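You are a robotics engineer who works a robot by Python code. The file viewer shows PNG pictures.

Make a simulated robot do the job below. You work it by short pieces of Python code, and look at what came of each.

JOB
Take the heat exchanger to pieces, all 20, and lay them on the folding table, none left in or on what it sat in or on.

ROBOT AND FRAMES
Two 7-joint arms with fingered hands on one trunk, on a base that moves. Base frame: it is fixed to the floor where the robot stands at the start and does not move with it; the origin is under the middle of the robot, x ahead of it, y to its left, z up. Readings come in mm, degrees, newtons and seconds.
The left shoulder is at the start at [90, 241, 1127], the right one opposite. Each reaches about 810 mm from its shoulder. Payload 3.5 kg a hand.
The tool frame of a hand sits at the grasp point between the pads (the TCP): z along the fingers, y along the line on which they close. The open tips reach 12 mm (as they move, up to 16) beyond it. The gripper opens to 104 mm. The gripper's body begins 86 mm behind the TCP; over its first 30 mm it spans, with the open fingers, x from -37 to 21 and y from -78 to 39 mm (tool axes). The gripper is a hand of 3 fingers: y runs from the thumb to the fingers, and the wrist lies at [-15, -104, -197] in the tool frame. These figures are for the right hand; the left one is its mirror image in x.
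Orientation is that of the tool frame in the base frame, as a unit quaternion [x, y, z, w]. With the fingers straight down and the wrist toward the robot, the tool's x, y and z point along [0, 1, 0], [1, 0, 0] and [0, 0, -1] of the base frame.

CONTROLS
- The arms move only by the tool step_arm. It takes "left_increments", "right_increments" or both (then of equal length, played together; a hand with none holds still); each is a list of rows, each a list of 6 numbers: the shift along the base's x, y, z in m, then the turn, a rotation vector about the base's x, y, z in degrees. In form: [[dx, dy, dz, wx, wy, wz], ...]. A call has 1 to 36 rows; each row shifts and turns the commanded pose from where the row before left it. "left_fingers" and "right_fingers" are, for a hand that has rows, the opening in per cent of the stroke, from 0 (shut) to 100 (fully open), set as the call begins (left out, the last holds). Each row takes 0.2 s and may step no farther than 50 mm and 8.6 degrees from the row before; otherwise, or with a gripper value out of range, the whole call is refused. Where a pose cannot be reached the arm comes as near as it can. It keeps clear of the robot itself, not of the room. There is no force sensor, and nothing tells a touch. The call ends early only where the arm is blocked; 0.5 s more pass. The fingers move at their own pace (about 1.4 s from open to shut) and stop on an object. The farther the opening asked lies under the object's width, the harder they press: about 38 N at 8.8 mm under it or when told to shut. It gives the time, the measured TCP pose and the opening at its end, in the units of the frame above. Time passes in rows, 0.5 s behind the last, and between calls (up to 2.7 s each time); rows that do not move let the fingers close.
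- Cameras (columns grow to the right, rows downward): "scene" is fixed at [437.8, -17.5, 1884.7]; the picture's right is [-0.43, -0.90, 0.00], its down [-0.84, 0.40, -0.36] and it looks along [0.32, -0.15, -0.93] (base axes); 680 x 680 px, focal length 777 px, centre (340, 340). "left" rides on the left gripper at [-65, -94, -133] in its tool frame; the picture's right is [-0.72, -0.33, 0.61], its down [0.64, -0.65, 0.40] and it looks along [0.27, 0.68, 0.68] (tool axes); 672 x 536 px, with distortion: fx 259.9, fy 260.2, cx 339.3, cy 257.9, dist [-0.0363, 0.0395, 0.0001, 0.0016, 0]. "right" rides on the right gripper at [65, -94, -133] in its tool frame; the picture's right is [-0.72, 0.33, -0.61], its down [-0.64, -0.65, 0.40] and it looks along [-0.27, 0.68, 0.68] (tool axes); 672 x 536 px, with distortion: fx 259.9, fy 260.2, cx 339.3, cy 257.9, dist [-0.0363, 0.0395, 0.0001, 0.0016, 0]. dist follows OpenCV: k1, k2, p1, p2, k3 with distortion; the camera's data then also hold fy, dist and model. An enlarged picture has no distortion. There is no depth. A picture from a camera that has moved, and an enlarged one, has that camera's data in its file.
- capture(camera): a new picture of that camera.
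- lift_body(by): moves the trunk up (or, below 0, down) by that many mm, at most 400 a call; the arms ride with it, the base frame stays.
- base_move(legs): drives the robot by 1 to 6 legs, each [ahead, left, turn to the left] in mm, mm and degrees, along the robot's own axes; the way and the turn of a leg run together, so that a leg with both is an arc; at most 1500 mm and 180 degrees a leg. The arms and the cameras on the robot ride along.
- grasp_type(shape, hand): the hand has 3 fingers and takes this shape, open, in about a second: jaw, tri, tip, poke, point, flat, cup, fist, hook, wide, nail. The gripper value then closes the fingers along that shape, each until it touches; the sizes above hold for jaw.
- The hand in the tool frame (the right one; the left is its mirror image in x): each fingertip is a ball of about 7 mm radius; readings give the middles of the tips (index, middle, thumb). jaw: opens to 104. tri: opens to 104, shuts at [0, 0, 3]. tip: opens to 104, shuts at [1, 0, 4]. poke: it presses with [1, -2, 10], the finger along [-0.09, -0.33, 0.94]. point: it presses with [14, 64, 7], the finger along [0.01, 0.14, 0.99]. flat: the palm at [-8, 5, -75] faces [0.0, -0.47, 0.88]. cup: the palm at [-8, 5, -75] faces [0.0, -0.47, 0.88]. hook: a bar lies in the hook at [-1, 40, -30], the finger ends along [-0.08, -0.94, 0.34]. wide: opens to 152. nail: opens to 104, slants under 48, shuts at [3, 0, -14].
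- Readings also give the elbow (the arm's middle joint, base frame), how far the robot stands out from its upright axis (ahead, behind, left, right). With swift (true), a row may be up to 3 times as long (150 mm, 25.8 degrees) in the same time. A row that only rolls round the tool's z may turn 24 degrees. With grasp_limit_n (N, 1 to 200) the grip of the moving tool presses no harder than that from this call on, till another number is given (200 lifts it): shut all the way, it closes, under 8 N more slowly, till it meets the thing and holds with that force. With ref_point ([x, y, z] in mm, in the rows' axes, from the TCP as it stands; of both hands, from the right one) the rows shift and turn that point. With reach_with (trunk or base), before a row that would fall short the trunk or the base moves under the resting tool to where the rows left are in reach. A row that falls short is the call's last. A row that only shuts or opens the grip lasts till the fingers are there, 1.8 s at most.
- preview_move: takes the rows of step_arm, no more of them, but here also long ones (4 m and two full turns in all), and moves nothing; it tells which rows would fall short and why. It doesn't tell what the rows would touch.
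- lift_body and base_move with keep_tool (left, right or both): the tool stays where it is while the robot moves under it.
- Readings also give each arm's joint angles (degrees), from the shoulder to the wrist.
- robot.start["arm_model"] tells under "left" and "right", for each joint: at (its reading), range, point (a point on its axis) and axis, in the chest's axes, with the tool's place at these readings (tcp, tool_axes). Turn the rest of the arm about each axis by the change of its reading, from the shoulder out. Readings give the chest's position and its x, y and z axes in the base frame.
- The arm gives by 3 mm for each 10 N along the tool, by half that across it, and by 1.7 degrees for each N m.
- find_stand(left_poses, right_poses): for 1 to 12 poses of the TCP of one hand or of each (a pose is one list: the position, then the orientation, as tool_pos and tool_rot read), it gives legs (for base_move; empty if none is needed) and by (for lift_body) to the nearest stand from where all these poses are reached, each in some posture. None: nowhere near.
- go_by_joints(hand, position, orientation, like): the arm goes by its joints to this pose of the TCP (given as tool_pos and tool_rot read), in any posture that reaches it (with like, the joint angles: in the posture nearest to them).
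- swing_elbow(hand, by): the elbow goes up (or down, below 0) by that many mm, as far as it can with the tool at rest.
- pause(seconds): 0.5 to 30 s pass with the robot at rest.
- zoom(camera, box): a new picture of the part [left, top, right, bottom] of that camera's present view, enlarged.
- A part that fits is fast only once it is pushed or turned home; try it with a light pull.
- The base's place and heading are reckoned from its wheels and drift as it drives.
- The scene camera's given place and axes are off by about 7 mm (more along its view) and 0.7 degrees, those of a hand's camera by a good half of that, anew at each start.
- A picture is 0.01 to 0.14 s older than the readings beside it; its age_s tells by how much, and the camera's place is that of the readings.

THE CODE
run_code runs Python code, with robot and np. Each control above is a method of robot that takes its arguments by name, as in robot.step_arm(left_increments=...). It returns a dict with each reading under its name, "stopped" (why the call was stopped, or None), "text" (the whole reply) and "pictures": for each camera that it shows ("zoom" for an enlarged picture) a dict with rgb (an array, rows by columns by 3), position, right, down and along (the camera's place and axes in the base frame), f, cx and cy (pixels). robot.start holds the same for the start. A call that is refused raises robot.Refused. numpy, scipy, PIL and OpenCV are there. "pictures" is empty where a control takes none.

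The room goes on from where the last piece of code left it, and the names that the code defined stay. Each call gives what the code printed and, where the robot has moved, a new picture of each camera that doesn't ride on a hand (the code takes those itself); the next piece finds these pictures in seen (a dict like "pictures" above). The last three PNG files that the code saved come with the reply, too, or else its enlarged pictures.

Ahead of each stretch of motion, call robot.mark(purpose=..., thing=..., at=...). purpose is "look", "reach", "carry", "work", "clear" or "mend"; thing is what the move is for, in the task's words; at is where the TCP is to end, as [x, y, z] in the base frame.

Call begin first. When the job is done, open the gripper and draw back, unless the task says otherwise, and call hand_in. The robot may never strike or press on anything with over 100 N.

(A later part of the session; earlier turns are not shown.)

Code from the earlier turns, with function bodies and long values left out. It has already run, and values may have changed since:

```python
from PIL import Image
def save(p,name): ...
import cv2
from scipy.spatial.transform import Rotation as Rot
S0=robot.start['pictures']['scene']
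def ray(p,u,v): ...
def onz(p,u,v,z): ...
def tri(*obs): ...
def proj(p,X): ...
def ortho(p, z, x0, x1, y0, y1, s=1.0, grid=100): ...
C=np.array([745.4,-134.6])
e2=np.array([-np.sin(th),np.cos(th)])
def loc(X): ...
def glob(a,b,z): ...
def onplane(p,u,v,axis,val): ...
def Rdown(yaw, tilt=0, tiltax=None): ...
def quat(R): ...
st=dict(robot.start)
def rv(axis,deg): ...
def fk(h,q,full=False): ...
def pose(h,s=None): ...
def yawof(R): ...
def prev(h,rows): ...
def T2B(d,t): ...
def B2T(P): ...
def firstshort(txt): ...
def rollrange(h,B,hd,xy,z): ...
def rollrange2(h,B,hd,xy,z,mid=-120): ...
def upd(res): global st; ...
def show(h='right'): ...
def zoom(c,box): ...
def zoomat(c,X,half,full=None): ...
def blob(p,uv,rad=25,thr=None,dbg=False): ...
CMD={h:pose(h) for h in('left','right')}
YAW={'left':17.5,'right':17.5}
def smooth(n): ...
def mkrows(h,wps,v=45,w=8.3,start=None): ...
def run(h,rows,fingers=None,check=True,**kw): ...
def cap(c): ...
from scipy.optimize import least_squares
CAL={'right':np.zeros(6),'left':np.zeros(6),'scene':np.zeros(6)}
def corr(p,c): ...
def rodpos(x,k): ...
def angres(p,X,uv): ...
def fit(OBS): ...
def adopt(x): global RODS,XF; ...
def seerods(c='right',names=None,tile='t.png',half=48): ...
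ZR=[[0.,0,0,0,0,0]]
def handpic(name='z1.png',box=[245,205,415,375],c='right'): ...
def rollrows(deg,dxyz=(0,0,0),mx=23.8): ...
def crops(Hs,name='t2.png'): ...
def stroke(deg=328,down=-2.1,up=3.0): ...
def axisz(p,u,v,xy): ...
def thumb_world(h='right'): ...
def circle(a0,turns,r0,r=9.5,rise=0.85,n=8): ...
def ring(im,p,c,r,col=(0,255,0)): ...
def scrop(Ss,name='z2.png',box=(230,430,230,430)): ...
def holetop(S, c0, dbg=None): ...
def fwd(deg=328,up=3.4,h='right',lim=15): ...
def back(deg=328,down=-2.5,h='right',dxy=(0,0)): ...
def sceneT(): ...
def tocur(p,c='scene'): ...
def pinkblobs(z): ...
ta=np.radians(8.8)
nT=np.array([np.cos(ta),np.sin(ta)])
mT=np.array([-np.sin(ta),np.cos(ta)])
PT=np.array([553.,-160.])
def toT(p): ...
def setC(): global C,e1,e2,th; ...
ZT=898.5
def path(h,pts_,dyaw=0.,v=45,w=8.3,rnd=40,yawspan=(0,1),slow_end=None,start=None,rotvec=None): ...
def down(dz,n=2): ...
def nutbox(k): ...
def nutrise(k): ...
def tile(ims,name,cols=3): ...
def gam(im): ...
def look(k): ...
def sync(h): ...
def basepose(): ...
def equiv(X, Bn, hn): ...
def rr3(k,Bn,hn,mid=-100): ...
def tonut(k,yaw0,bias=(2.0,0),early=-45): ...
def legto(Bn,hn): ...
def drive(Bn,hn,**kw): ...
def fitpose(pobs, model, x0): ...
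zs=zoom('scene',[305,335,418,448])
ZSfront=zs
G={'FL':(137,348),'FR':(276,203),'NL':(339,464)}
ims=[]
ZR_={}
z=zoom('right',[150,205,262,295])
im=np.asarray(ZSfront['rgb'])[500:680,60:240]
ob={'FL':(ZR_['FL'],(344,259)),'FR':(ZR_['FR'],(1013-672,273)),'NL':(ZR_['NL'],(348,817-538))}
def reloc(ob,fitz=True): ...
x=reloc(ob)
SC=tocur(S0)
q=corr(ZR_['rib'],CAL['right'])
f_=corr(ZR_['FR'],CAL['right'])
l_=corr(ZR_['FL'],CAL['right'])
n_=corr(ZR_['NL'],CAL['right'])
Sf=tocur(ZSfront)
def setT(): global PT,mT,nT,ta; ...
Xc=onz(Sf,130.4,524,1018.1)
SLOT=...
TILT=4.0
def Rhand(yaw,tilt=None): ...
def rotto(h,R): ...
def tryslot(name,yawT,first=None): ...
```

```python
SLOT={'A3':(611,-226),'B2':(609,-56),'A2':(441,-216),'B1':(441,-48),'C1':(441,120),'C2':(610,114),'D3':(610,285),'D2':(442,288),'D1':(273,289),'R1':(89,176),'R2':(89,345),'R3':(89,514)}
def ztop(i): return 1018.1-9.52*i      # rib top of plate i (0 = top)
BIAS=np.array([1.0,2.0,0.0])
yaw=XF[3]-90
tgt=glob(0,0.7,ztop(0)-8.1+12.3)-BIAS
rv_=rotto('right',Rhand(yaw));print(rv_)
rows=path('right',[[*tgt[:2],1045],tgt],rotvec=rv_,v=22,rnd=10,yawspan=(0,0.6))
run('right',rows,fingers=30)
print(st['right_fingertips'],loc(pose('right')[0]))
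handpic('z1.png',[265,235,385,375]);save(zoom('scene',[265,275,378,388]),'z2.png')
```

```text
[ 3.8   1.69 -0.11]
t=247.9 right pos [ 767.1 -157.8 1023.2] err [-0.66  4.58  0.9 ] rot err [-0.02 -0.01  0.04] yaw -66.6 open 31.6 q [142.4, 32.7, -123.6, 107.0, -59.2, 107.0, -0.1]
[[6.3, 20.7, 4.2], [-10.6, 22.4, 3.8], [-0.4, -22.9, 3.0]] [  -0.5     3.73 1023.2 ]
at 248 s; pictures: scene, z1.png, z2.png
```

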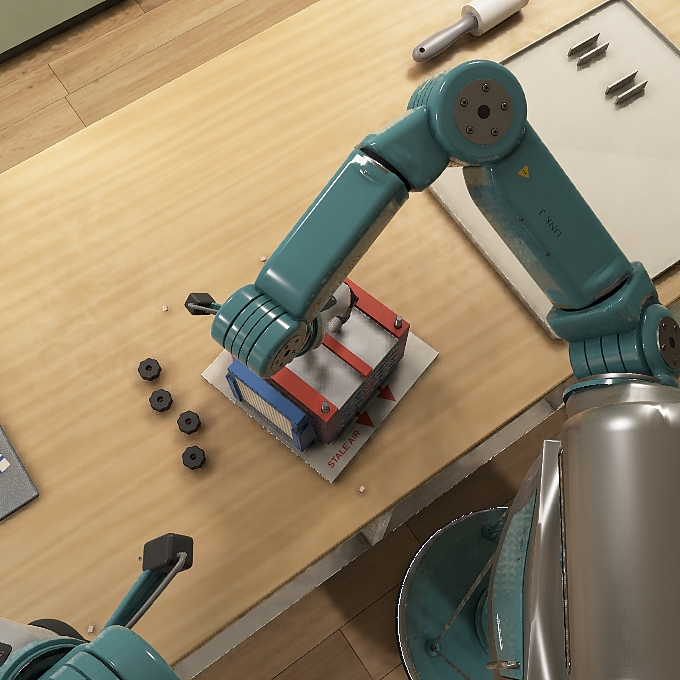

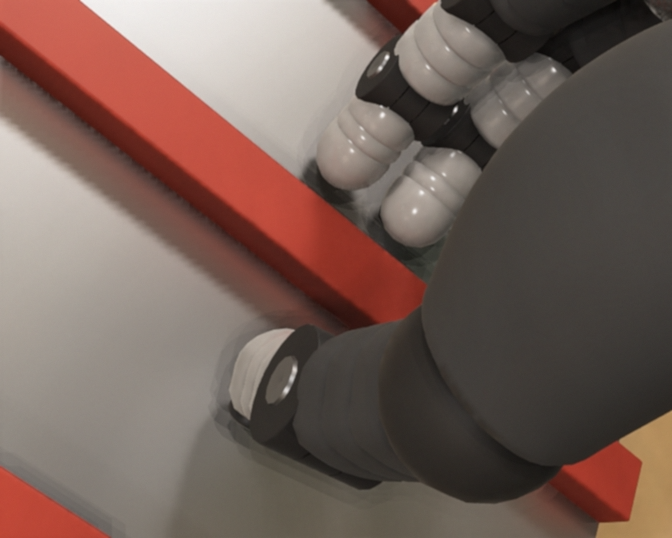

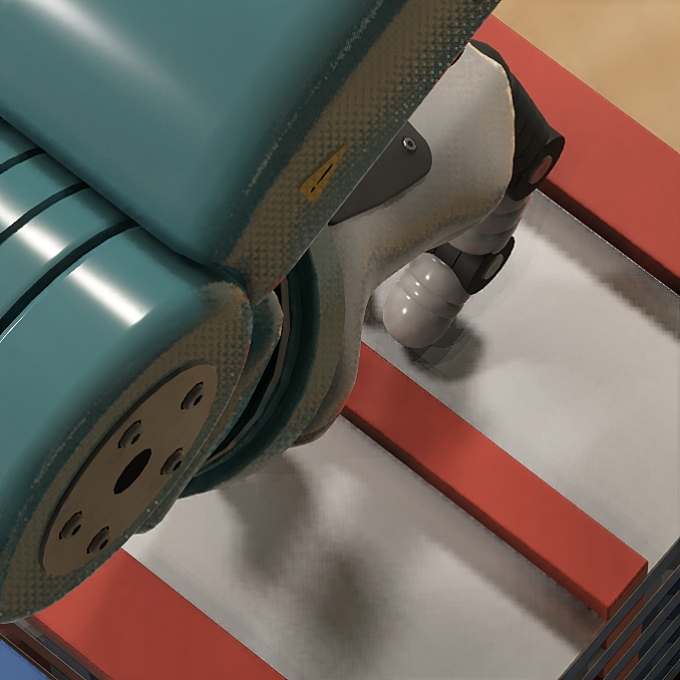

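```python
d=-2.5*e2/1000
run('right',[[d[0],d[1],-0.0015,0,0,0]])
run('right',ZR,fingers=0,grasp_limit_n=25,check=False)
print(st['right_fingertips'],loc(pose('right')[0]))
Ha=handpic('z1.png',[265,235,385,375])
robot.mark(purpose='carry',thing='plate 1',at=[*map(float,T2B(*SLOT['A3'])),912])
run('right',[[0,0,0.004,0,0,0],[0,0,0.008,0,0,0],[0,0,0.008,0,0,0]])
print(st['right_fingertips'],loc(pose('right')[0]))
Hb=handpic('z2.png',[265,235,385,375]);save(cap('right'),'r.png')
```

```text
t=248.6 right pos [ 769.5 -159.9 1023.6] err [0.75 4.78 2.8 ] rot err [-0.09 -0.26 -0.08] yaw -66.6 open 31.0 q [142.5, 33.1, -123.7, 107.3, -59.5, 107.1, -0.1]
t=250.2 right pos [ 769.2 -160.4 1023.7] err [0.45 4.28 2.9 ] rot err [-0.2  -0.28 -0.19] yaw -66.6 open 7.6 q [142.6, 33.2, -123.7, 107.5, -59.4, 107.2, 0.0]
[[5.9, 9.7, 4.9], [-11.0, 10.4, 3.7], [0.0, -11.1, 2.1]] [   0.4     0.51 1023.7 ]
t=251.1 right pos [ 769.6 -161.4 1037.9] err [ 0.85  3.28 -2.9 ] rot err [-0.14 -0.02 -0.54] yaw -66.6 open 3.3 q [143.8, 33.4, -122.8, 106.3, -58.1, 109.2, -0.9]
[[8.9, 5.4, 4.3], [-11.2, 9.2, 4.3], [0.9, -5.1, 0.9]] [   0.37   -0.57 1037.9 ]
at 251 s; pictures: scene, z1.png, z2.png, r.png
```

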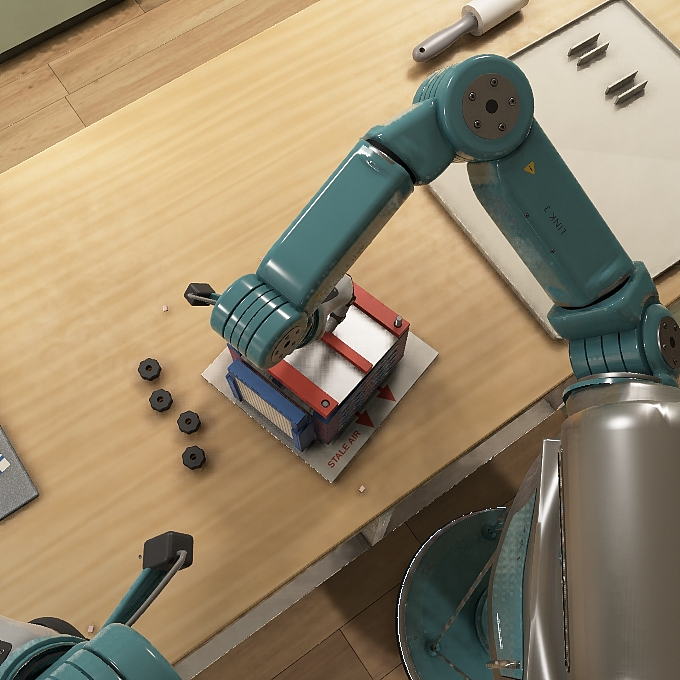

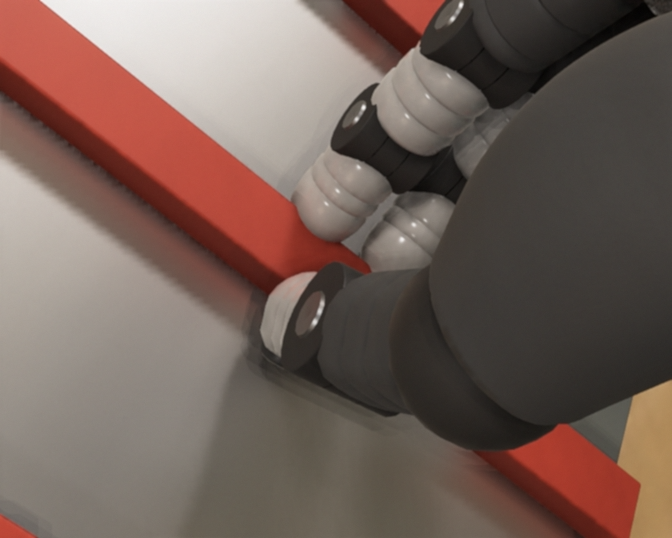

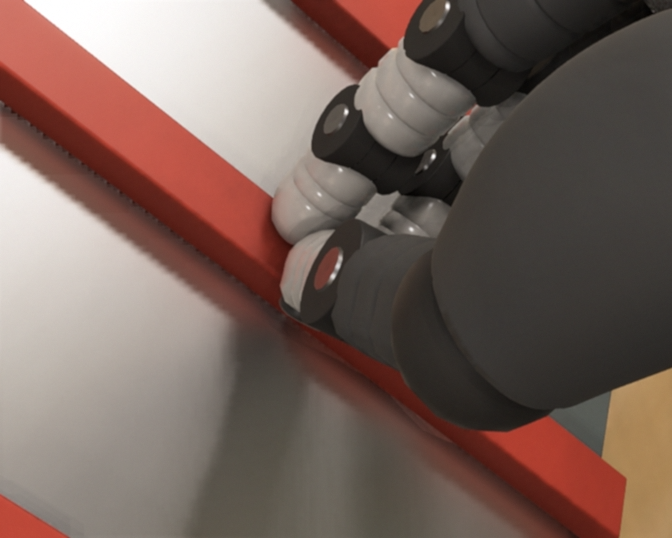

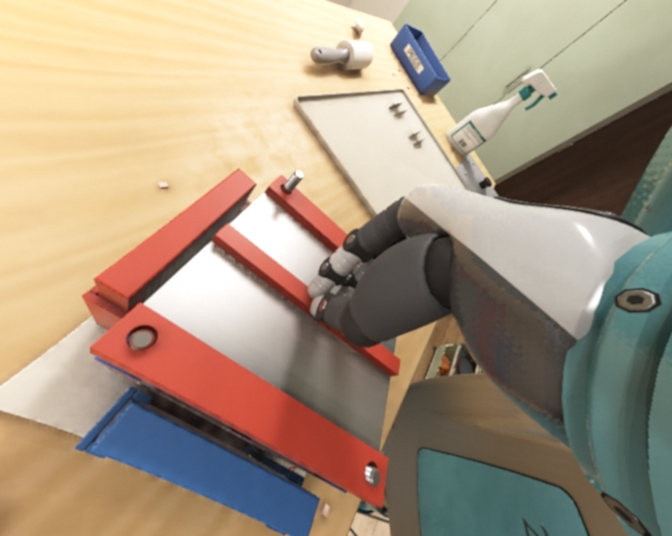

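```python
robot.mark(purpose='mend',thing='plate 1',at=[*map(float,C),1040])
run('right',[[0,0,-0.006,0,0,0],[0,0,-0.006,0,0,0],[0,0,-0.003,0,0,0]])
run('right',ZR,fingers=30,check=False)
rv_=rotto('right',Rhand(XF[3]-90,0))
run('right',[[0,0,0.010,*map(float,rv_/2)]]*2)
res=upd(robot.grasp_type(shape='nail',hand='right'));print(res['text'])
save(cap('right'),'r.png')
```

```text
t=252.1 right pos [ 770.  -160.6 1027.1] err [1.25 4.08 1.3 ] rot err [-0.18 -0.38 -0.55] yaw -66.6 open 2.9 q [143.3, 33.0, -124.3, 107.1, -58.9, 107.2, -0.5]
t=253.4 right pos [ 771.4 -160.1 1024.3] err [ 2.65  4.58 -1.5 ] rot err [-0.13 -0.03 -0.18] yaw -66.6 open 32.8 q [143.1, 33.1, -124.3, 107.2, -59.1, 106.8, -0.7]
t=254.4 right pos [ 768.  -159.6 1045.6] err [-0.75  5.08 -0.2 ] rot err [ 0.27  0.41 -0.32] yaw -66.6 open 32.1 q [144.1, 30.4, -123.7, 104.1, -57.0, 111.5, -1.6]
clock: 255.3
left_tool_pos: [535.0, 165.4, 1307.4]
left_tool_rot: [0.313, 0.95, 0.002, -0.001]
left_opening: 103.2
left_shape: jaw
left_fingertips: [[-5.7, 57.6, 2.5], [10.9, 58.9, 4.4], [0.3, -59.2, 2.4]]
left_joint angles: [131.2, 14.3, -54.9, 62.3, 66.4, -115.2, 40.3]
left_elbow: [279.8, 95.2, 1287.5]
right_tool_pos: [768.1, -159.7, 1045.7]
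right_tool_rot: [0.98, 0.2, 0.002, 0.0]
right_opening: 99.9
right_shape: nail
right_fingertips: [[-0.4, 55.5, 2.8], [-9.1, -4.2, -43.2], [-0.7, -58.4, 2.1]]
right_joint angles: [144.1, 30.1, -123.8, 104.1, -57.1, 111.7, -1.4]
right_elbow: [790.8, -336.2, 1297.4]
trunk travel left (down, up): [-224.0, 530.0]
robot x, y, heading: [315.0, -359.5, 53.6]
stands out: [626.0, 240.0, 370.0, 444.0]
chest position: [355.9, -298.7, 1130.8]
chest axes: [[0.5825, 0.7889, -0.1959], [-0.8045, 0.594, 0.0], [0.1163, 0.1576, 0.9806]]
at 255 s; pictures: scene, r.png
```

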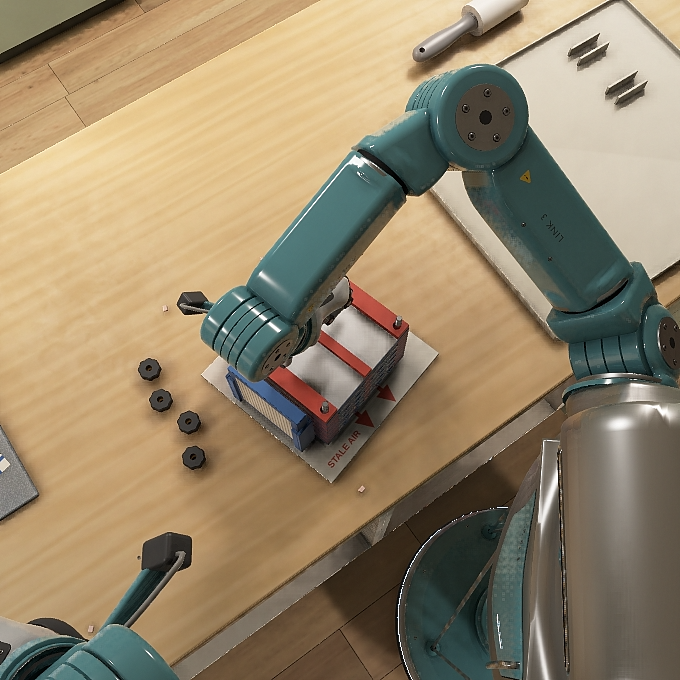

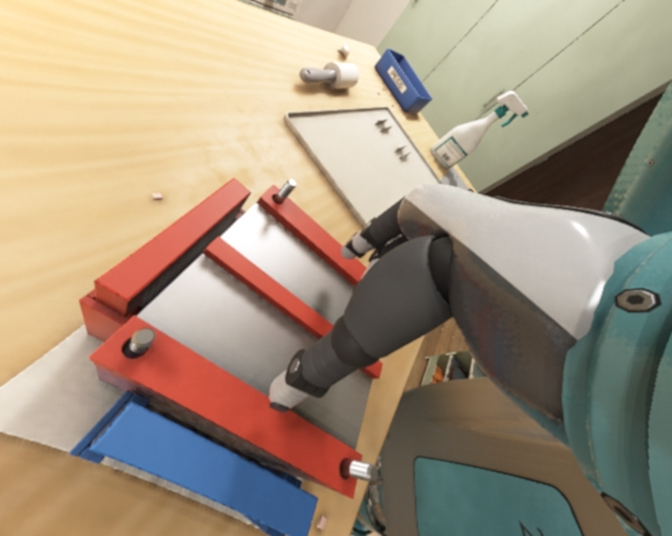

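```python
robot.mark(purpose='reach',thing='plate 1',at=[*map(float,C),1010])
run('right',ZR,fingers=23,check=False)
print(st['right_fingertips'],loc(pose('right')[0]))
def tipspic(name,box=[265,225,405,375]):
    z=zoom('right',box);zc=corr(z,CAL['right']);im=gam(z['rgb']).copy();P,R=pose('right')
    for t in (st['right_fingertips'][0],st['right_fingertips'][2]):
        X=P+R@np.array(t);g=proj(zc,X);cv2.circle(im,tuple(int(round(x)) for x in g),int(7*z['f']/((X-zc['position'])@zc['along'])),(0,255,0),1)
    Image.fromarray(im).save(name);return zc
zc=tipspic('z1.png');save(zoom('scene',[265,275,378,388]),'z2.png')
```

```text
t=258.3 right pos [ 769.7 -161.2 1044.7] err [ 0.95  3.48 -1.1 ] rot err [ 0.05 -0.22 -0.32] yaw -66.6 open 23.9 q [144.2, 30.4, -123.8, 104.4, -57.1, 111.7, -1.3]
[[2.7, 19.1, -14.1], [-10.0, -4.4, -46.1], [1.9, -20.1, -15.1]] [   0.54   -0.42 1044.7 ]
at 258 s; pictures: scene, z1.png, z2.png
```

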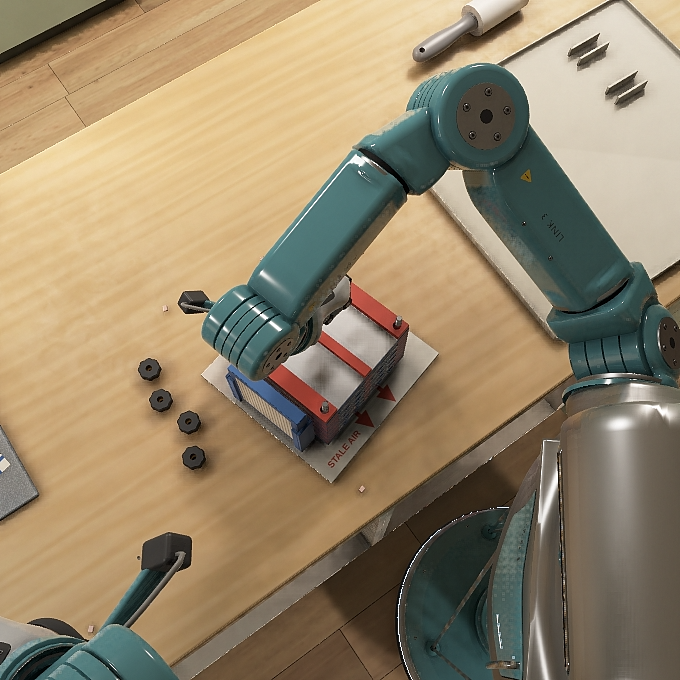

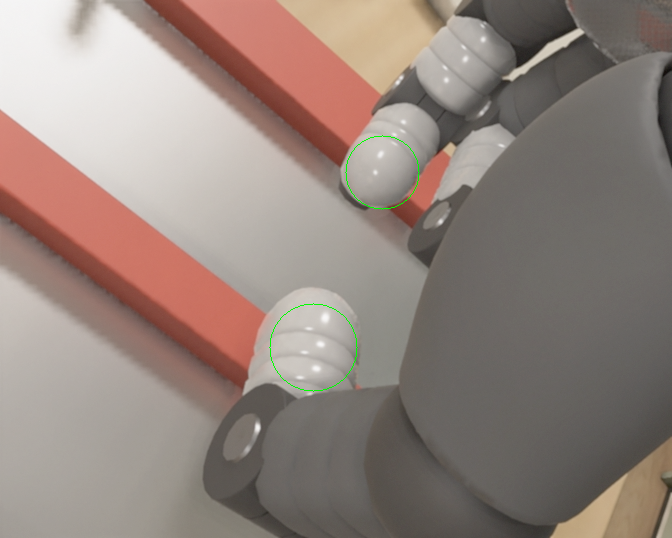

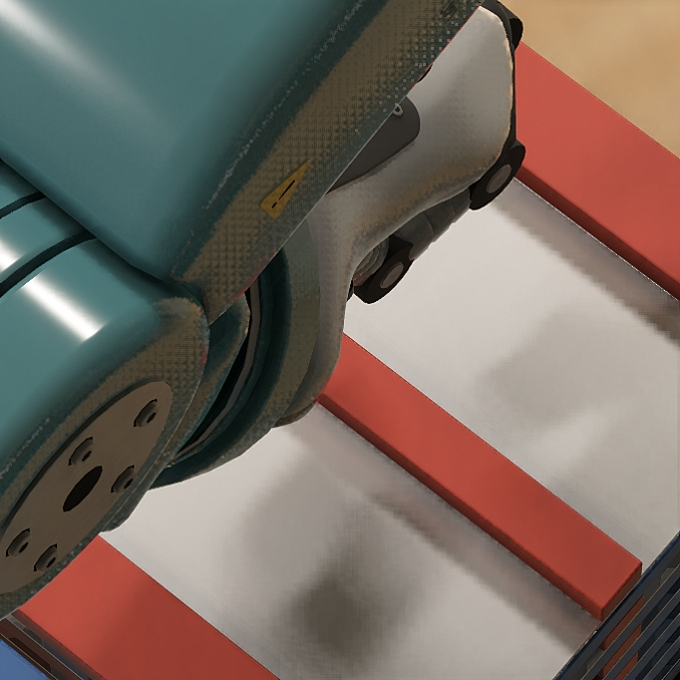

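```python
BIAS=np.array([0.7,4.0,0.0])
tgt=glob(-2.3,0.2,1004.0)-BIAS
rows=path('right',[[*tgt[:2],1022],[*tgt[:2],1008]],v=18,rnd=5)+[[0,0,-0.004,0,0,0]]
run('right',rows)
print(st['right_fingertips'],loc(pose('right')[0]))
zc=tipspic('z1.png');save(zoom('scene',[265,275,378,388]),'z2.png')
```

```text
t=259.5 right pos [ 765.7 -161.9 1003.4] err [-0.45  3.86 -0.6 ] rot err [-0.04 -0.36 -0.32] yaw -66.6 open 24.0 q [139.7, 30.4, -125.0, 107.5, -60.0, 107.0, 2.1]
[[2.7, 19.1, -14.1], [-10.0, -4.4, -46.1], [1.9, -20.1, -15.1]] [  -3.41    0.52 1003.4 ]
at 259 s; pictures: scene, z1.png, z2.png
```

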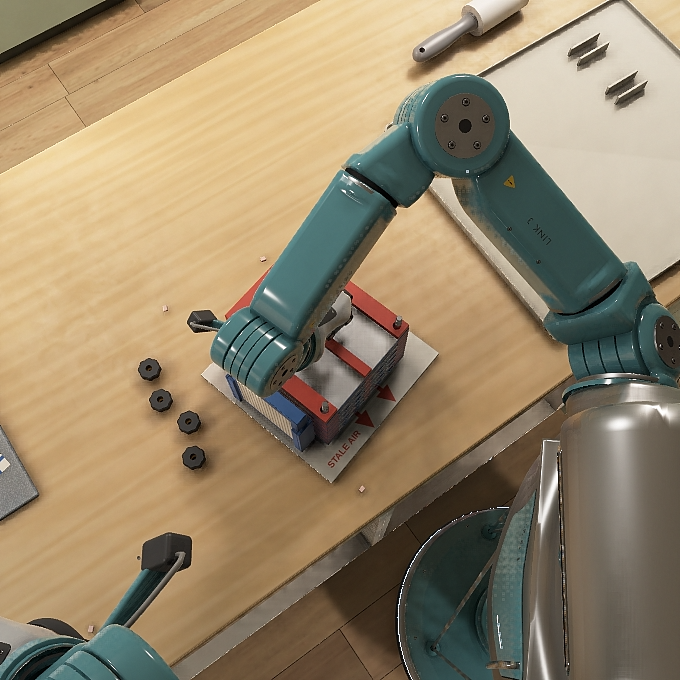

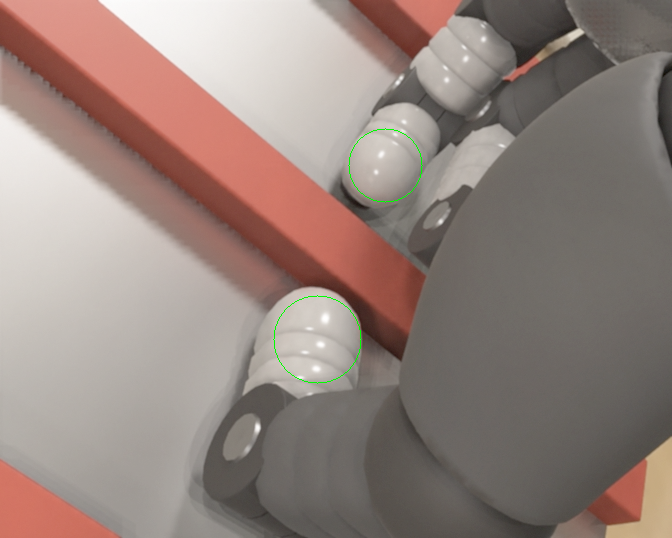

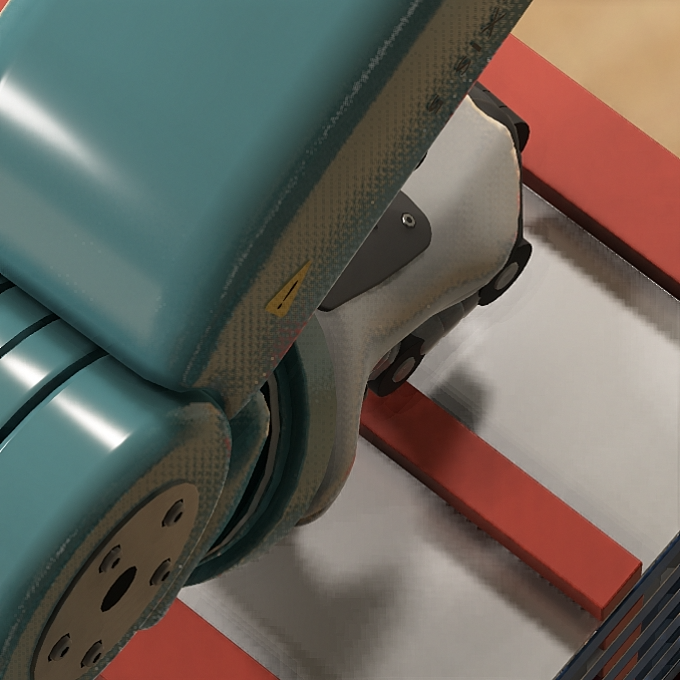

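```python
run('right',[[0.0008,0.0003,-0.003,0,0,0]])
zc=tipspic('z3.png')
run('right',ZR,fingers=0,grasp_limit_n=15,check=False)
print(st['right_fingertips'],loc(pose('right')[0]))
zc=tipspic('z1.png')
robot.mark(purpose='carry',thing='plate 1',at=[*map(float,T2B(*SLOT['A3'])),894])
run('right',[[0,0,0.005,0,0,0],[0,0,0.008,0,0,0],[0,0,0.005,0,0,0]])
print(st['right_fingertips'],loc(pose('right')[0]))
zc=tipspic('z2.png');save(cap('right'),'r.png')
```

```text
t=260.1 right pos [ 765.4 -161.2 1003.4] err [-1.55  4.26  2.4 ] rot err [ 0.09 -0.45 -0.32] yaw -66.6 open 24.7 q [139.5, 30.2, -125.0, 107.2, -60.2, 107.0, 2.1]
t=260.9 right pos [ 766.9 -161.4 1003. ] err [-0.05  4.06  2.  ] rot err [-0.02 -0.47 -0.32] yaw -66.6 open 15.5 q [139.5, 30.2, -125.0, 107.1, -60.2, 107.1, 2.1]
[[2.3, 12.9, -13.7], [-10.0, -4.4, -46.1], [2.5, -14.3, -15.4]] [  -2.11    0.51 1003.  ]
t=262.0 right pos [ 766.1 -161.3 1014.3] err [-0.85  4.16 -4.7 ] rot err [ 0.14 -0.09 -0.32] yaw -66.6 open 8.2 q [141.6, 30.0, -125.2, 106.4, -58.6, 107.9, 0.8]
[[4.0, 11.9, -13.4], [-9.0, -4.6, -54.0], [3.1, -12.5, -14.8]] [  -2.81    0.91 1014.3 ]
at 262 s; pictures: scene, z1.png, z2.png, r.png
```

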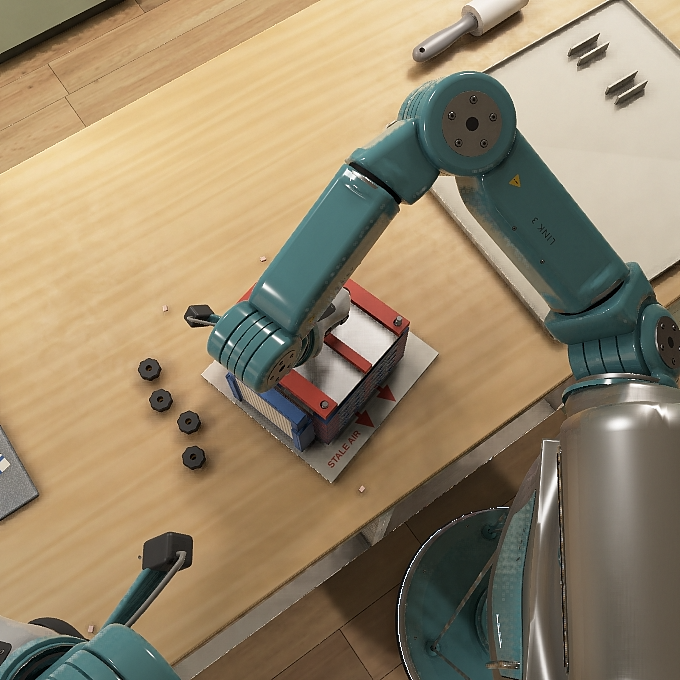

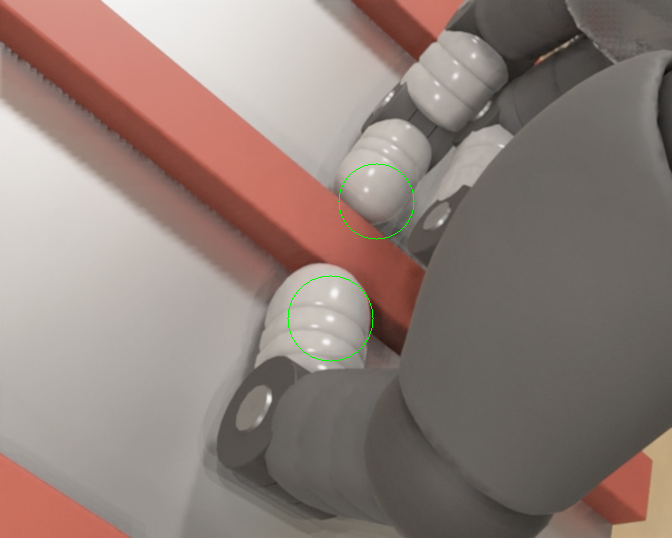

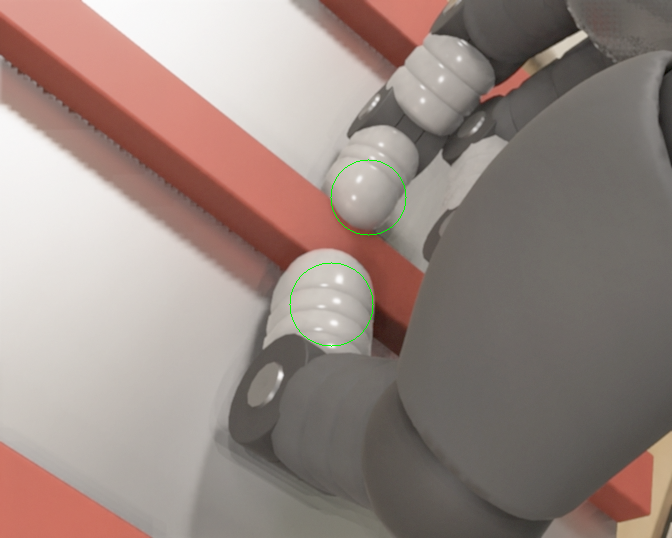

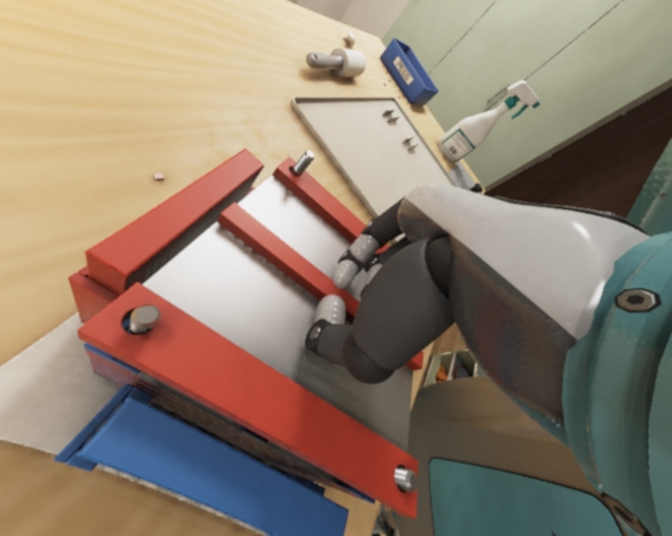

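```python
# plate model: x along the ribs, z=0 at the rib tops
HP=79.7
RIBS=[(-HP,-58.3),(-6.2,6.2),(58.3,HP)]
def plate_edges():
    E=[]
    for y0,y1 in RIBS:
        for y in (y0,y1):
            for x in np.linspace(-HP+4,HP-4,22): E.append(([x,y,0],[1,0,0],[0,-1 if y==y0 else 1,0]))
        for x in (-HP,HP):
            for y in np.linspace(y0+2.5,y1-2.5,5): E.append(([x,y,0],[0,1,0],[np.sign(x),0,0]))
    return [np.array(a,float) for a in zip(*E)]
PE=plate_edges()
def projN(p,X):
    d=X-np.array(p['position']);w=d@p['along'];x=d@p['right']/w;y=d@p['down']/w
    if 'dist' in p:
        k1,k2,p1,p2,k3=p['dist'];r2=x*x+y*y;s=1+k1*r2+k2*r2*r2
        x,y=x*s+2*p1*x*y+p2*(r2+2*x*x),y*s+p1*(r2+2*y*y)+2*p2*x*y
        return np.stack([p['f']*x+p['cx'],p['fy']*y+p['cy']],1)
    return np.stack([p['f']*x+p['cx'],p['f']*y+p['cy']],1)
def colourness(p,col):
    im=cv2.GaussianBlur(np.asarray(p['rgb']).astype(np.float32),(0,0),0.7);s=im.sum(2)+30
    r,g,b=im[...,0],im[...,1],im[...,2]
    if col=='red': return np.clip(((r-g)/s-0.12)/0.16,0,1)
    return np.clip(((b-r)/s-0.01)/0.16,0,1)
def plateR(x): return Rot.from_euler('z',x[5],degrees=True).as_matrix()*1 if 0 else Rot.from_rotvec(np.radians([x[3],x[4],0])).as_matrix()@Rot.from_euler('z',x[5],degrees=True).as_matrix()
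from scipy.ndimage import map_coordinates
def fitplate(p,col,x0,free=(0,1,2,3,4,5),ranges=(9,6,3,2),draw=None,prior=(8,8,8,6,6,5)):
    """silhouette fit of the coloured ribs; x = centre of the rib tops, tilt about x,y, rib direction (deg)"""
    M=colourness(p,col);H,W=M.shape;x=np.array(x0,float);x00=x.copy();free=list(free)
    for rg in ranges:
        R=plateR(x);Pm=PE[0].copy();Nw=PE[2]@R.T;Xw=x[:3]+Pm@R.T
        facing=((p['position']-Xw)*Nw).sum(1)>0
        outer=(np.abs(Pm[:,1])>HP-.1)&(np.abs(PE[2][:,1])>0)
        Pm[facing,2]=np.where(outer[facing],-9.5,-8.0)
        Xw=x[:3]+Pm@R.T;uv=projN(p,Xw);tg=projN(p,Xw+PE[1]@R.T)-uv;on=projN(p,Xw+Nw)-uv
        tg/=np.linalg.norm(tg,axis=1)[:,None];n=np.stack([-tg[:,1],tg[:,0]],1);n*=np.sign((n*on).sum(1))[:,None]
        sc=p['f']/np.linalg.norm(Xw-p['position'],axis=1)
        ss=np.linspace(-1,1,41)[None,:]*np.maximum(rg*sc,2.5)[:,None]
        U=uv[:,None,:]+ss[...,None]*n[:,None,:]
        V=map_coordinates(M,[U[...,1],U[...,0]],order=1,cval=np.nan)
        ok=[];off=[]
        for i in range(len(uv)):
            v=V[i]
            if np.isnan(v).any(): continue
            c=np.where((v[:-1]>=.5)&(v[1:]<.5))[0]
            if len(c)==0: continue
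            j=c[np.argmin(np.abs(c-19.5))]
            ok.append(i);off.append(ss[i,j]+(ss[i,j+1]-ss[i,j])*(v[j]-.5)/(v[j]-v[j+1]))
        ok=np.array(ok);off=np.array(off)
        if len(ok)<12: print('fit failed',len(ok));return None
        tgt=uv[ok]+off[:,None]*n[ok]
        def f(y):
            xx=x.copy();xx[free]=y
            u=projN(p,xx[:3]+Pm[ok]@plateR(xx).T)
            return np.r_[((u-tgt)*n[ok]).sum(1)/sc[ok],((xx-x00)/np.array(prior))[free]*0.7]
        s=least_squares(f,x[free],loss='cauchy',f_scale=max(0.4,rg/6));x[free]=s.x
    res_=np.abs(s.fun[:len(ok)])
    if draw is not None:
        R=plateR(x)
        for y0,y1 in RIBS:
            pts_=np.array([[a,y0,0] for a in np.linspace(-HP,HP,9)]+[[a,y1,0] for a in np.linspace(HP,-HP,9)])
            cv2.polylines(draw,[np.round(projN(p,x[:3]+pts_@R.T)*8).astype(np.int32)],True,(0,255,0),1,cv2.LINE_AA,3)
    return x,int((res_<0.6).sum()),len(ok)
def held(col,name='r.png',x0=None,ribdir=None,ranges=(9,6,3,2)):
    p=corr(cap('right'),CAL['right']);P,R=pose('right')
    if x0 is None: x0=np.r_[P+R@np.array([3,0,-14.0]),0,0,YAW['right']+90]
    im=np.asarray(p['rgb']).astype(np.uint8).copy();r_=fitplate(p,col,x0,draw=im,ranges=ranges);Image.fromarray(im).save(name)
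    if r_ is None: return None
    x=r_[0];print('plate',x,'inliers',r_[1:],'in tool',R.T@(x[:3]-P),'tilt in tool axes',R.T@np.r_[x[3:5],0],'dyaw %.1f'%(x[5]-YAW['right']-90))
    return x
x=held('red')
```

```text
plate [ 770.55 -158.85 1029.07    3.02    2.99   23.6 ] inliers (69, 89) in tool [  5.09  -0.53 -14.76] tilt in tool axes [ 3.95 -1.57  0.01] dyaw 0.2
at 262 s; pictures: r.png
```

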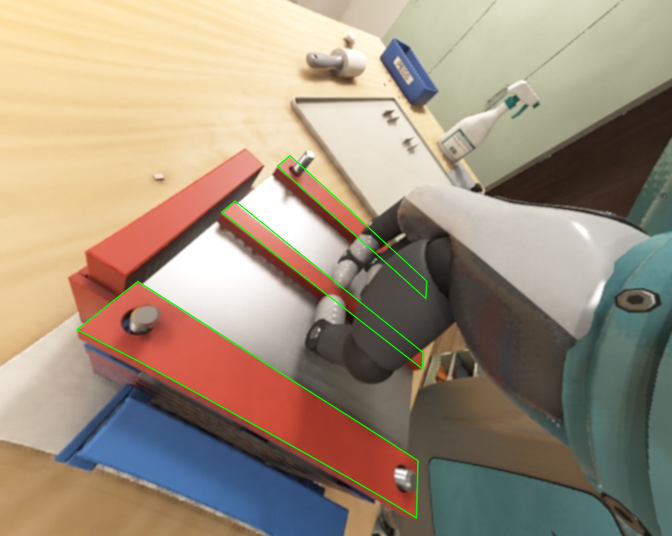

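```python
run('right',[[0,0,0.010,0,0,0],[0,0,0.015,0,0,0],[0,0,0.015,0,0,0]])
print(st['right_fingertips'])
x=held('red')
```

```text
t=263.3 right pos [ 766.2 -158.5 1056.5] err [-0.75  6.96 -2.5 ] rot err [ 0.27 -0.18 -0.21] yaw -66.6 open 7.8 q [145.0, 29.9, -122.7, 103.2, -56.1, 113.3, -1.6]
[[4.0, 10.2, -13.0], [-9.2, -2.6, -59.0], [3.1, -12.5, -14.8]]
plate [ 770.   -157.41 1071.29   -0.01    3.55   24.59] inliers (75, 87) in tool [  3.99   0.45 -14.77] tilt in tool axes [ 1.39 -3.27  0.02] dyaw 1.2
at 263 s; pictures: scene, r.png
```

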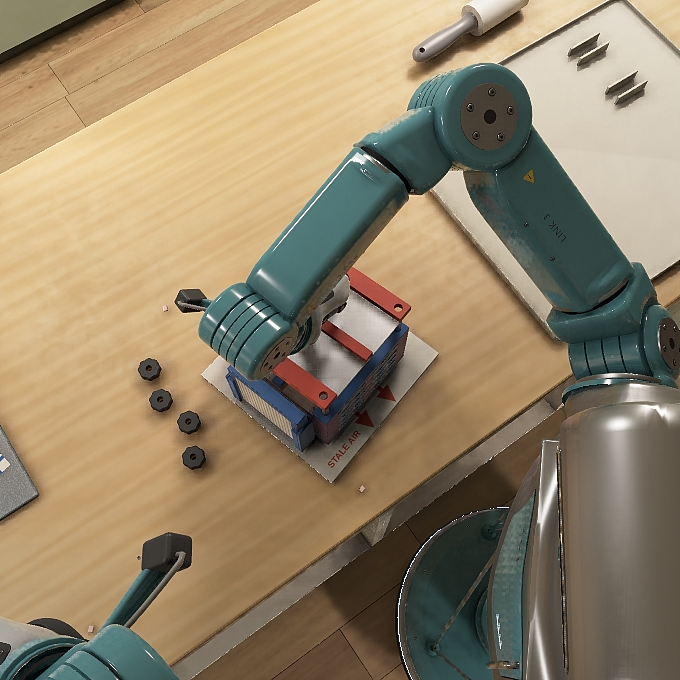

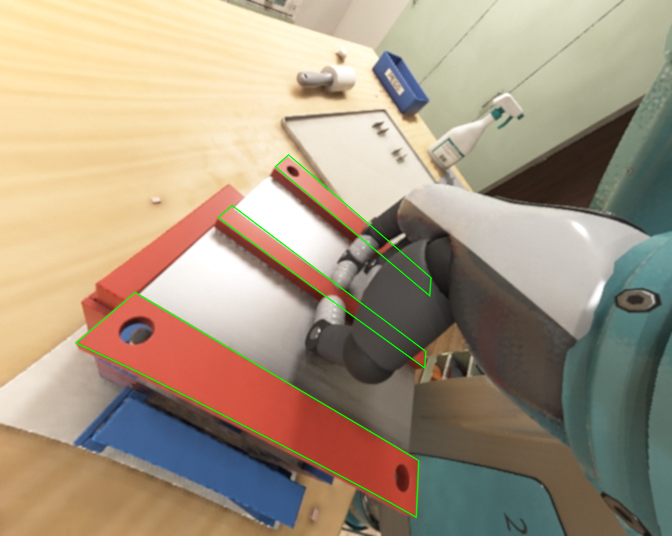

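```python
ZREST=ZT+9.5
BIAS=np.array([-0.3,4.3,-1.0])
def inhand(x):
    P,R=pose('right');return R.T@(x[:3]-P),R.T@plateR(x)
def handfor(ih,centre,ribdir,level=1.0):
    Rp=Rot.from_euler('z',ribdir,degrees=True).as_matrix();R=Rp@ih[1].T
    return np.array(centre)-R@ih[0],R
def rotrows(rows,h,Rt,dyaw,span):
    # spread the turn from the commanded orientation to Rt (yaw part dyaw, the rest a small tilt) over the rows
    R0=CMD[h][1];Rz=Rot.from_euler('z',dyaw,degrees=True).as_matrix();tl=Rot.from_matrix((Rz@R0).T@Rt).as_rotvec()
    n=len(rows);g=np.clip((np.arange(n+1)/n-span[0])/(span[1]-span[0]),0,1)
    Rs=[Rot.from_euler('z',dyaw*a,degrees=True).as_matrix()@R0@Rot.from_rotvec(tl*a).as_matrix() for a in g]
    return [[*r_[:3],*map(float,np.degrees(Rot.from_matrix(Rs[i+1]@Rs[i].T).as_rotvec()))] for i,r_ in enumerate(rows)]
def goto(pts_,Rt,yawguess,v=42,rnd=60,span=(0,0.85),h='right',start=None):
    y=yawof(Rt);y+=360*round((yawguess-y)/360);dy=y-(yawof(CMD[h][1])+360*round((YAW[h]-yawof(CMD[h][1]))/360))
    tl=np.degrees(Rot.from_matrix((Rot.from_euler('z',dy,degrees=True).as_matrix()@CMD[h][1]).T@Rt).magnitude())
    rows=path(h,pts_,dyaw=np.hypot(dy,tl*1.5),v=v,rnd=rnd,yawspan=span,w=8.4,start=start)
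    return rotrows(rows,h,Rt,dy,span)
def carryrows(x,slot,yawT,frac=0.55,hover=10,via=None):
    ih=inhand(x);yaw=np.degrees(ta)+yawT
    Pt,Rt=handfor(ih,np.r_[T2B(*SLOT[slot]),ZREST+hover],yaw+90);Pt=Pt-BIAS;P=CMD['right'][0]
    mid=P+(Pt-P)*frac;mid[2]=P[2]
    near=P+(Pt-P)*0.96;near[2]=Pt[2]+25
    return goto((via or [mid,near])+[Pt],Rt,yaw,rnd=[70,25] if via is None else 50)
rows=carryrows(x,'A3',0);print(len(rows))
run('right',rows);print(st['right_elbow'],st['right_fingertips'])
x=held('red');print('T',B2T(x[:2]),x[5]-np.degrees(ta)-90)
```

```text
13
t=266.4 right pos [1194.  -319.   900.2] err [ 0.09  2.14 -3.81] rot err [ 0.14 -0.1   0.03] yaw 6.0 open 7.3 q [120.2, 72.3, -125.3, 59.2, -99.2, 45.2, -135.8]
[854.3, -500.5, 1146.2] [[4.0, 10.2, -13.0], [-9.2, -2.6, -59.0], [3.1, -12.5, -14.8]]
plate [1193.83 -313.86  911.13   -1.1     0.21   97.52] inliers (65, 77) in tool [  5.81   0.62 -10.57] tilt in tool axes [ 0.32 -1.07 -0.  ] dyaw 1.6
T [ 611.38 -226.15] 0.1573340241003507
at 266 s; pictures: scene, r.png
```

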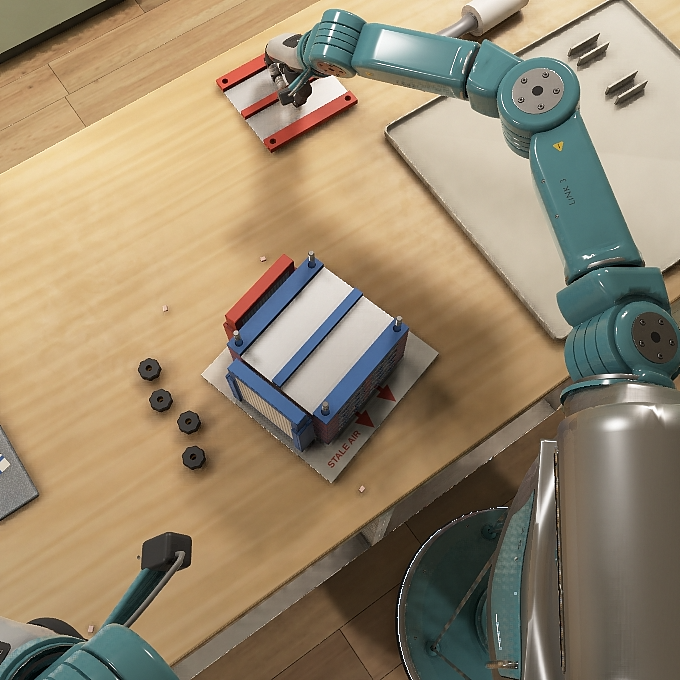

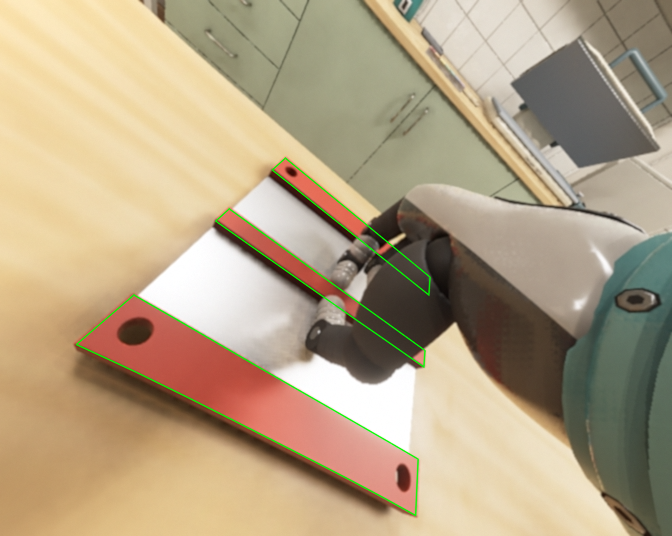

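```python
def sceneplate(col,xg,name='s.png',free=(0,1,5),half=85,ranges=(7,4,2,1.5)):
    u,v=proj(SC,xg[:3]);u=np.clip(u,half,680-half);v=np.clip(v,half,680-half)
    z=tocur(zoom('scene',[u-half,v-half,u+half,v+half]));im=np.asarray(z['rgb']).astype(np.uint8).copy()
    r_=fitplate(z,col,xg,free=free,draw=im,ranges=ranges)
    if name: Image.fromarray(im).save(name)
    if r_ is None: return None
    xx=r_[0];print('scene: T',B2T(xx[:2]),'z %.1f'%xx[2],'rot %.1f'%((xx[5]-np.degrees(ta)+45)%90-45),r_[1:]);return xx
run('right',[[0,0,-0.005,0,0,0],[0,0,-0.004,0,0,0]])
robot.mark(purpose='clear',thing='plate 1',at=[*map(float,CMD['right'][0][:2]),960])
run('right',ZR,fingers=24,check=False)
PL={}
PL['A3']=sceneplate('red',np.r_[x[:2],ZREST,0,0,x[5]])
save(cap('right'),'r.png')
xs=sceneplate('blue',np.r_[C,ztop(1),0,0,XF[3]+90],name='s2.png',half=110);print(loc(xs[:3]))
```

```text
t=267.2 right pos [1196.1 -318.1  894.7] err [ 2.19  3.04 -0.31] rot err [ 0.22 -0.17 -0.13] yaw 6.0 open 8.1 q [119.2, 72.2, -125.3, 58.9, -99.1, 44.1, -135.3]
t=268.7 right pos [1195.9 -315.5  893.7] err [ 1.99  5.64 -1.31] rot err [-0.1  -0.03 -0.2 ] yaw 6.0 open 30.2 q [119.0, 71.8, -125.3, 58.5, -98.8, 44.4, -135.6]
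scene: T [ 611.   -227.24] z 908.0 rot -4.6 (108, 109)
scene: T [211.2  -19.79] z 1008.6 rot 15.9 (85, 152)
[   1.52   -0.12 1008.58]
at 269 s; pictures: scene, s.png, r.png, s2.png
```

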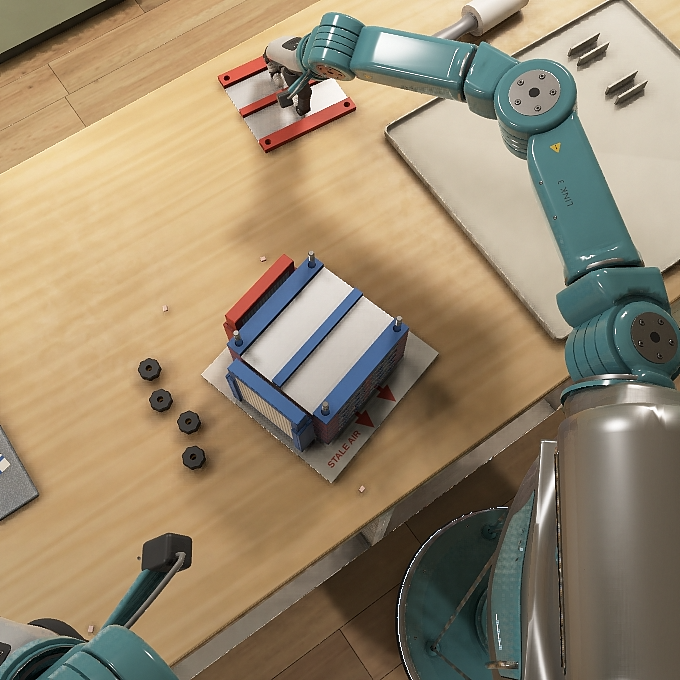

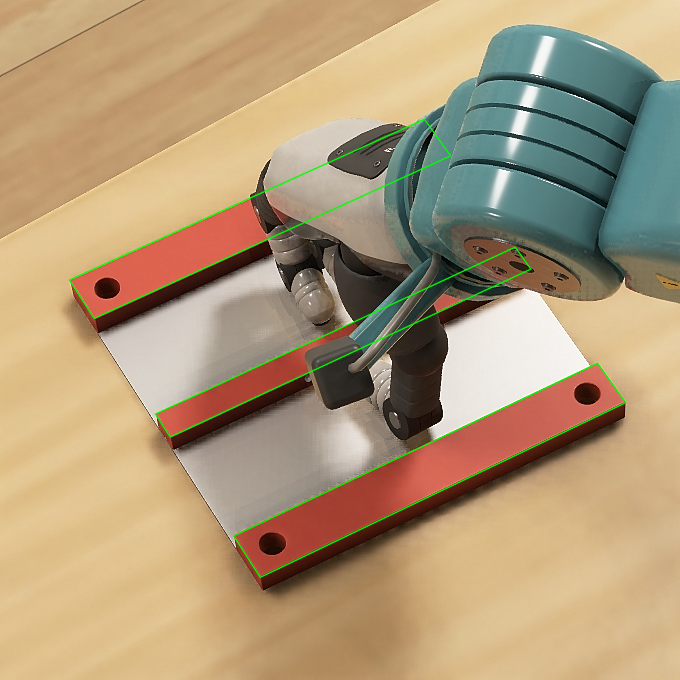

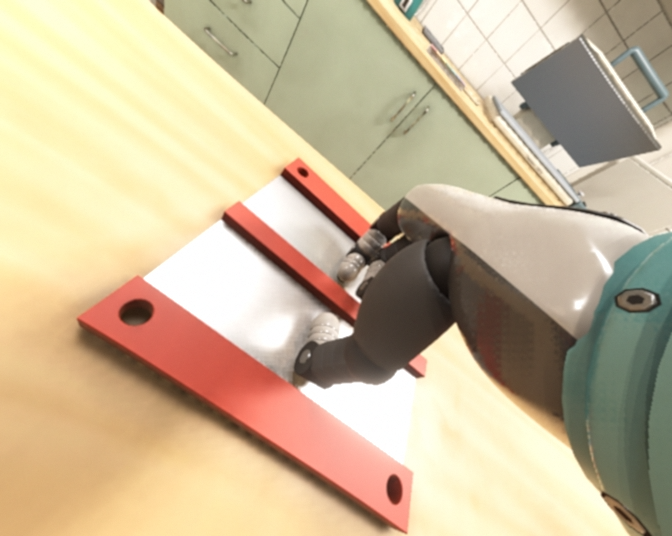

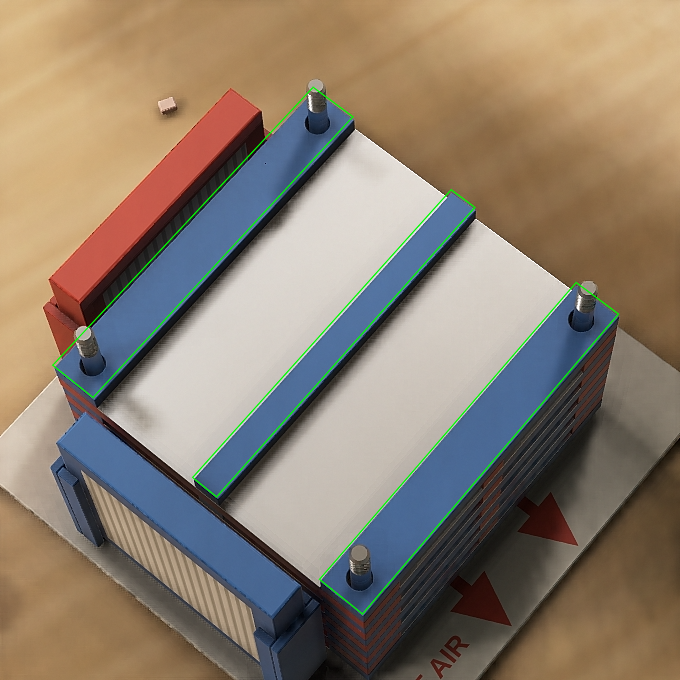

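```python
def colourness(p,col):
    im=cv2.GaussianBlur(np.asarray(p['rgb']).astype(np.float32),(0,0),0.7);s=im.sum(2)+10
    r,g,b=im[...,0],im[...,1],im[...,2]
    if col=='red': return np.clip(((r-g)/s-0.12)/0.16,0,1)
    return np.clip(((b-r)/s+0.0)/0.16,0,1)
COL=lambda i:'red' if i%2==0 else 'blue'
def graspP(i,yaw,R=None):
    R=Rhand(yaw,0) if R is None else R
    tip=np.r_[C,ztop(i)-0.7]     # where the middle between the tips goes
    return tip-R@np.array([2.8,-0.5,-14.0])
def approach(i,yaw,open_first=False,R=None,via=None,fingers=24,hi=1056):
    R=Rhand(yaw,0) if R is None else R
    G=graspP(i,yaw,R)-BIAS;P=CMD['right'][0]
    up=P+[0,0,35];top=np.r_[G[:2],hi]
    mid=P+(top-P)*0.5;mid[2]=hi
    pre=[[0,0,0.0007,0,0,0],[0,0,0.0015,0,0,0],[0,0,0.004,0,0,0]] if open_first else []
    P1=P+[0,0,6.2 if open_first else 0]
    L=np.linalg.norm(top-up)+35;span=(0.12,min(0.92,L/(L+hi-G[2]-6)))
    pts_=[up]+(via if via is not None else [mid])+[top,G+[0,0,6]]
    rows=pre+goto(pts_,R,yaw,v=45,rnd=[20]+[70]*(len(pts_)-3)+[22],span=span,start=P1)
    robot.mark(purpose='reach',thing=f'plate {i+1}',at=[*map(float,G+BIAS)])
    run('right',rows,fingers=fingers)
    e=pose('right')[0]-(G+BIAS+[0,0,6]);print('off',R.T@e,'elbow',st['right_elbow'],st['right_fingertips'])
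    return G+BIAS
yaw=XF[3]
G=approach(1,yaw)
zc=tipspic('z1.png');x=held('blue',x0=np.r_[C,ztop(1),0,0,XF[3]+90]);print(loc(x[:3]))
```

```text
t=272.1 right pos [ 769.3 -162.6 1001. ] err [-1.61  5.1   0.12] rot err [ 0.1  -0.06 -0.39] yaw 23.4 open 25.0 q [136.4, 57.2, -109.8, 141.0, -105.1, 95.6, -69.6]
off [ 1.25 -0.89 -1.12] elbow [845.0, -439.8, 1224.1] [[1.6, 20.5, -14.3], [-9.5, -3.7, -47.0], [2.5, -21.2, -15.3]]
plate [ 769.19 -158.63 1005.43    0.32   -2.19  113.48] inliers (60, 83) in tool [ 3.7   1.46 -4.42] tilt in tool axes [-2.14 -0.56 -0.  ] dyaw 0.1
[   1.09    2.13 1005.43]
at 272 s; pictures: scene, z1.png, r.png
```

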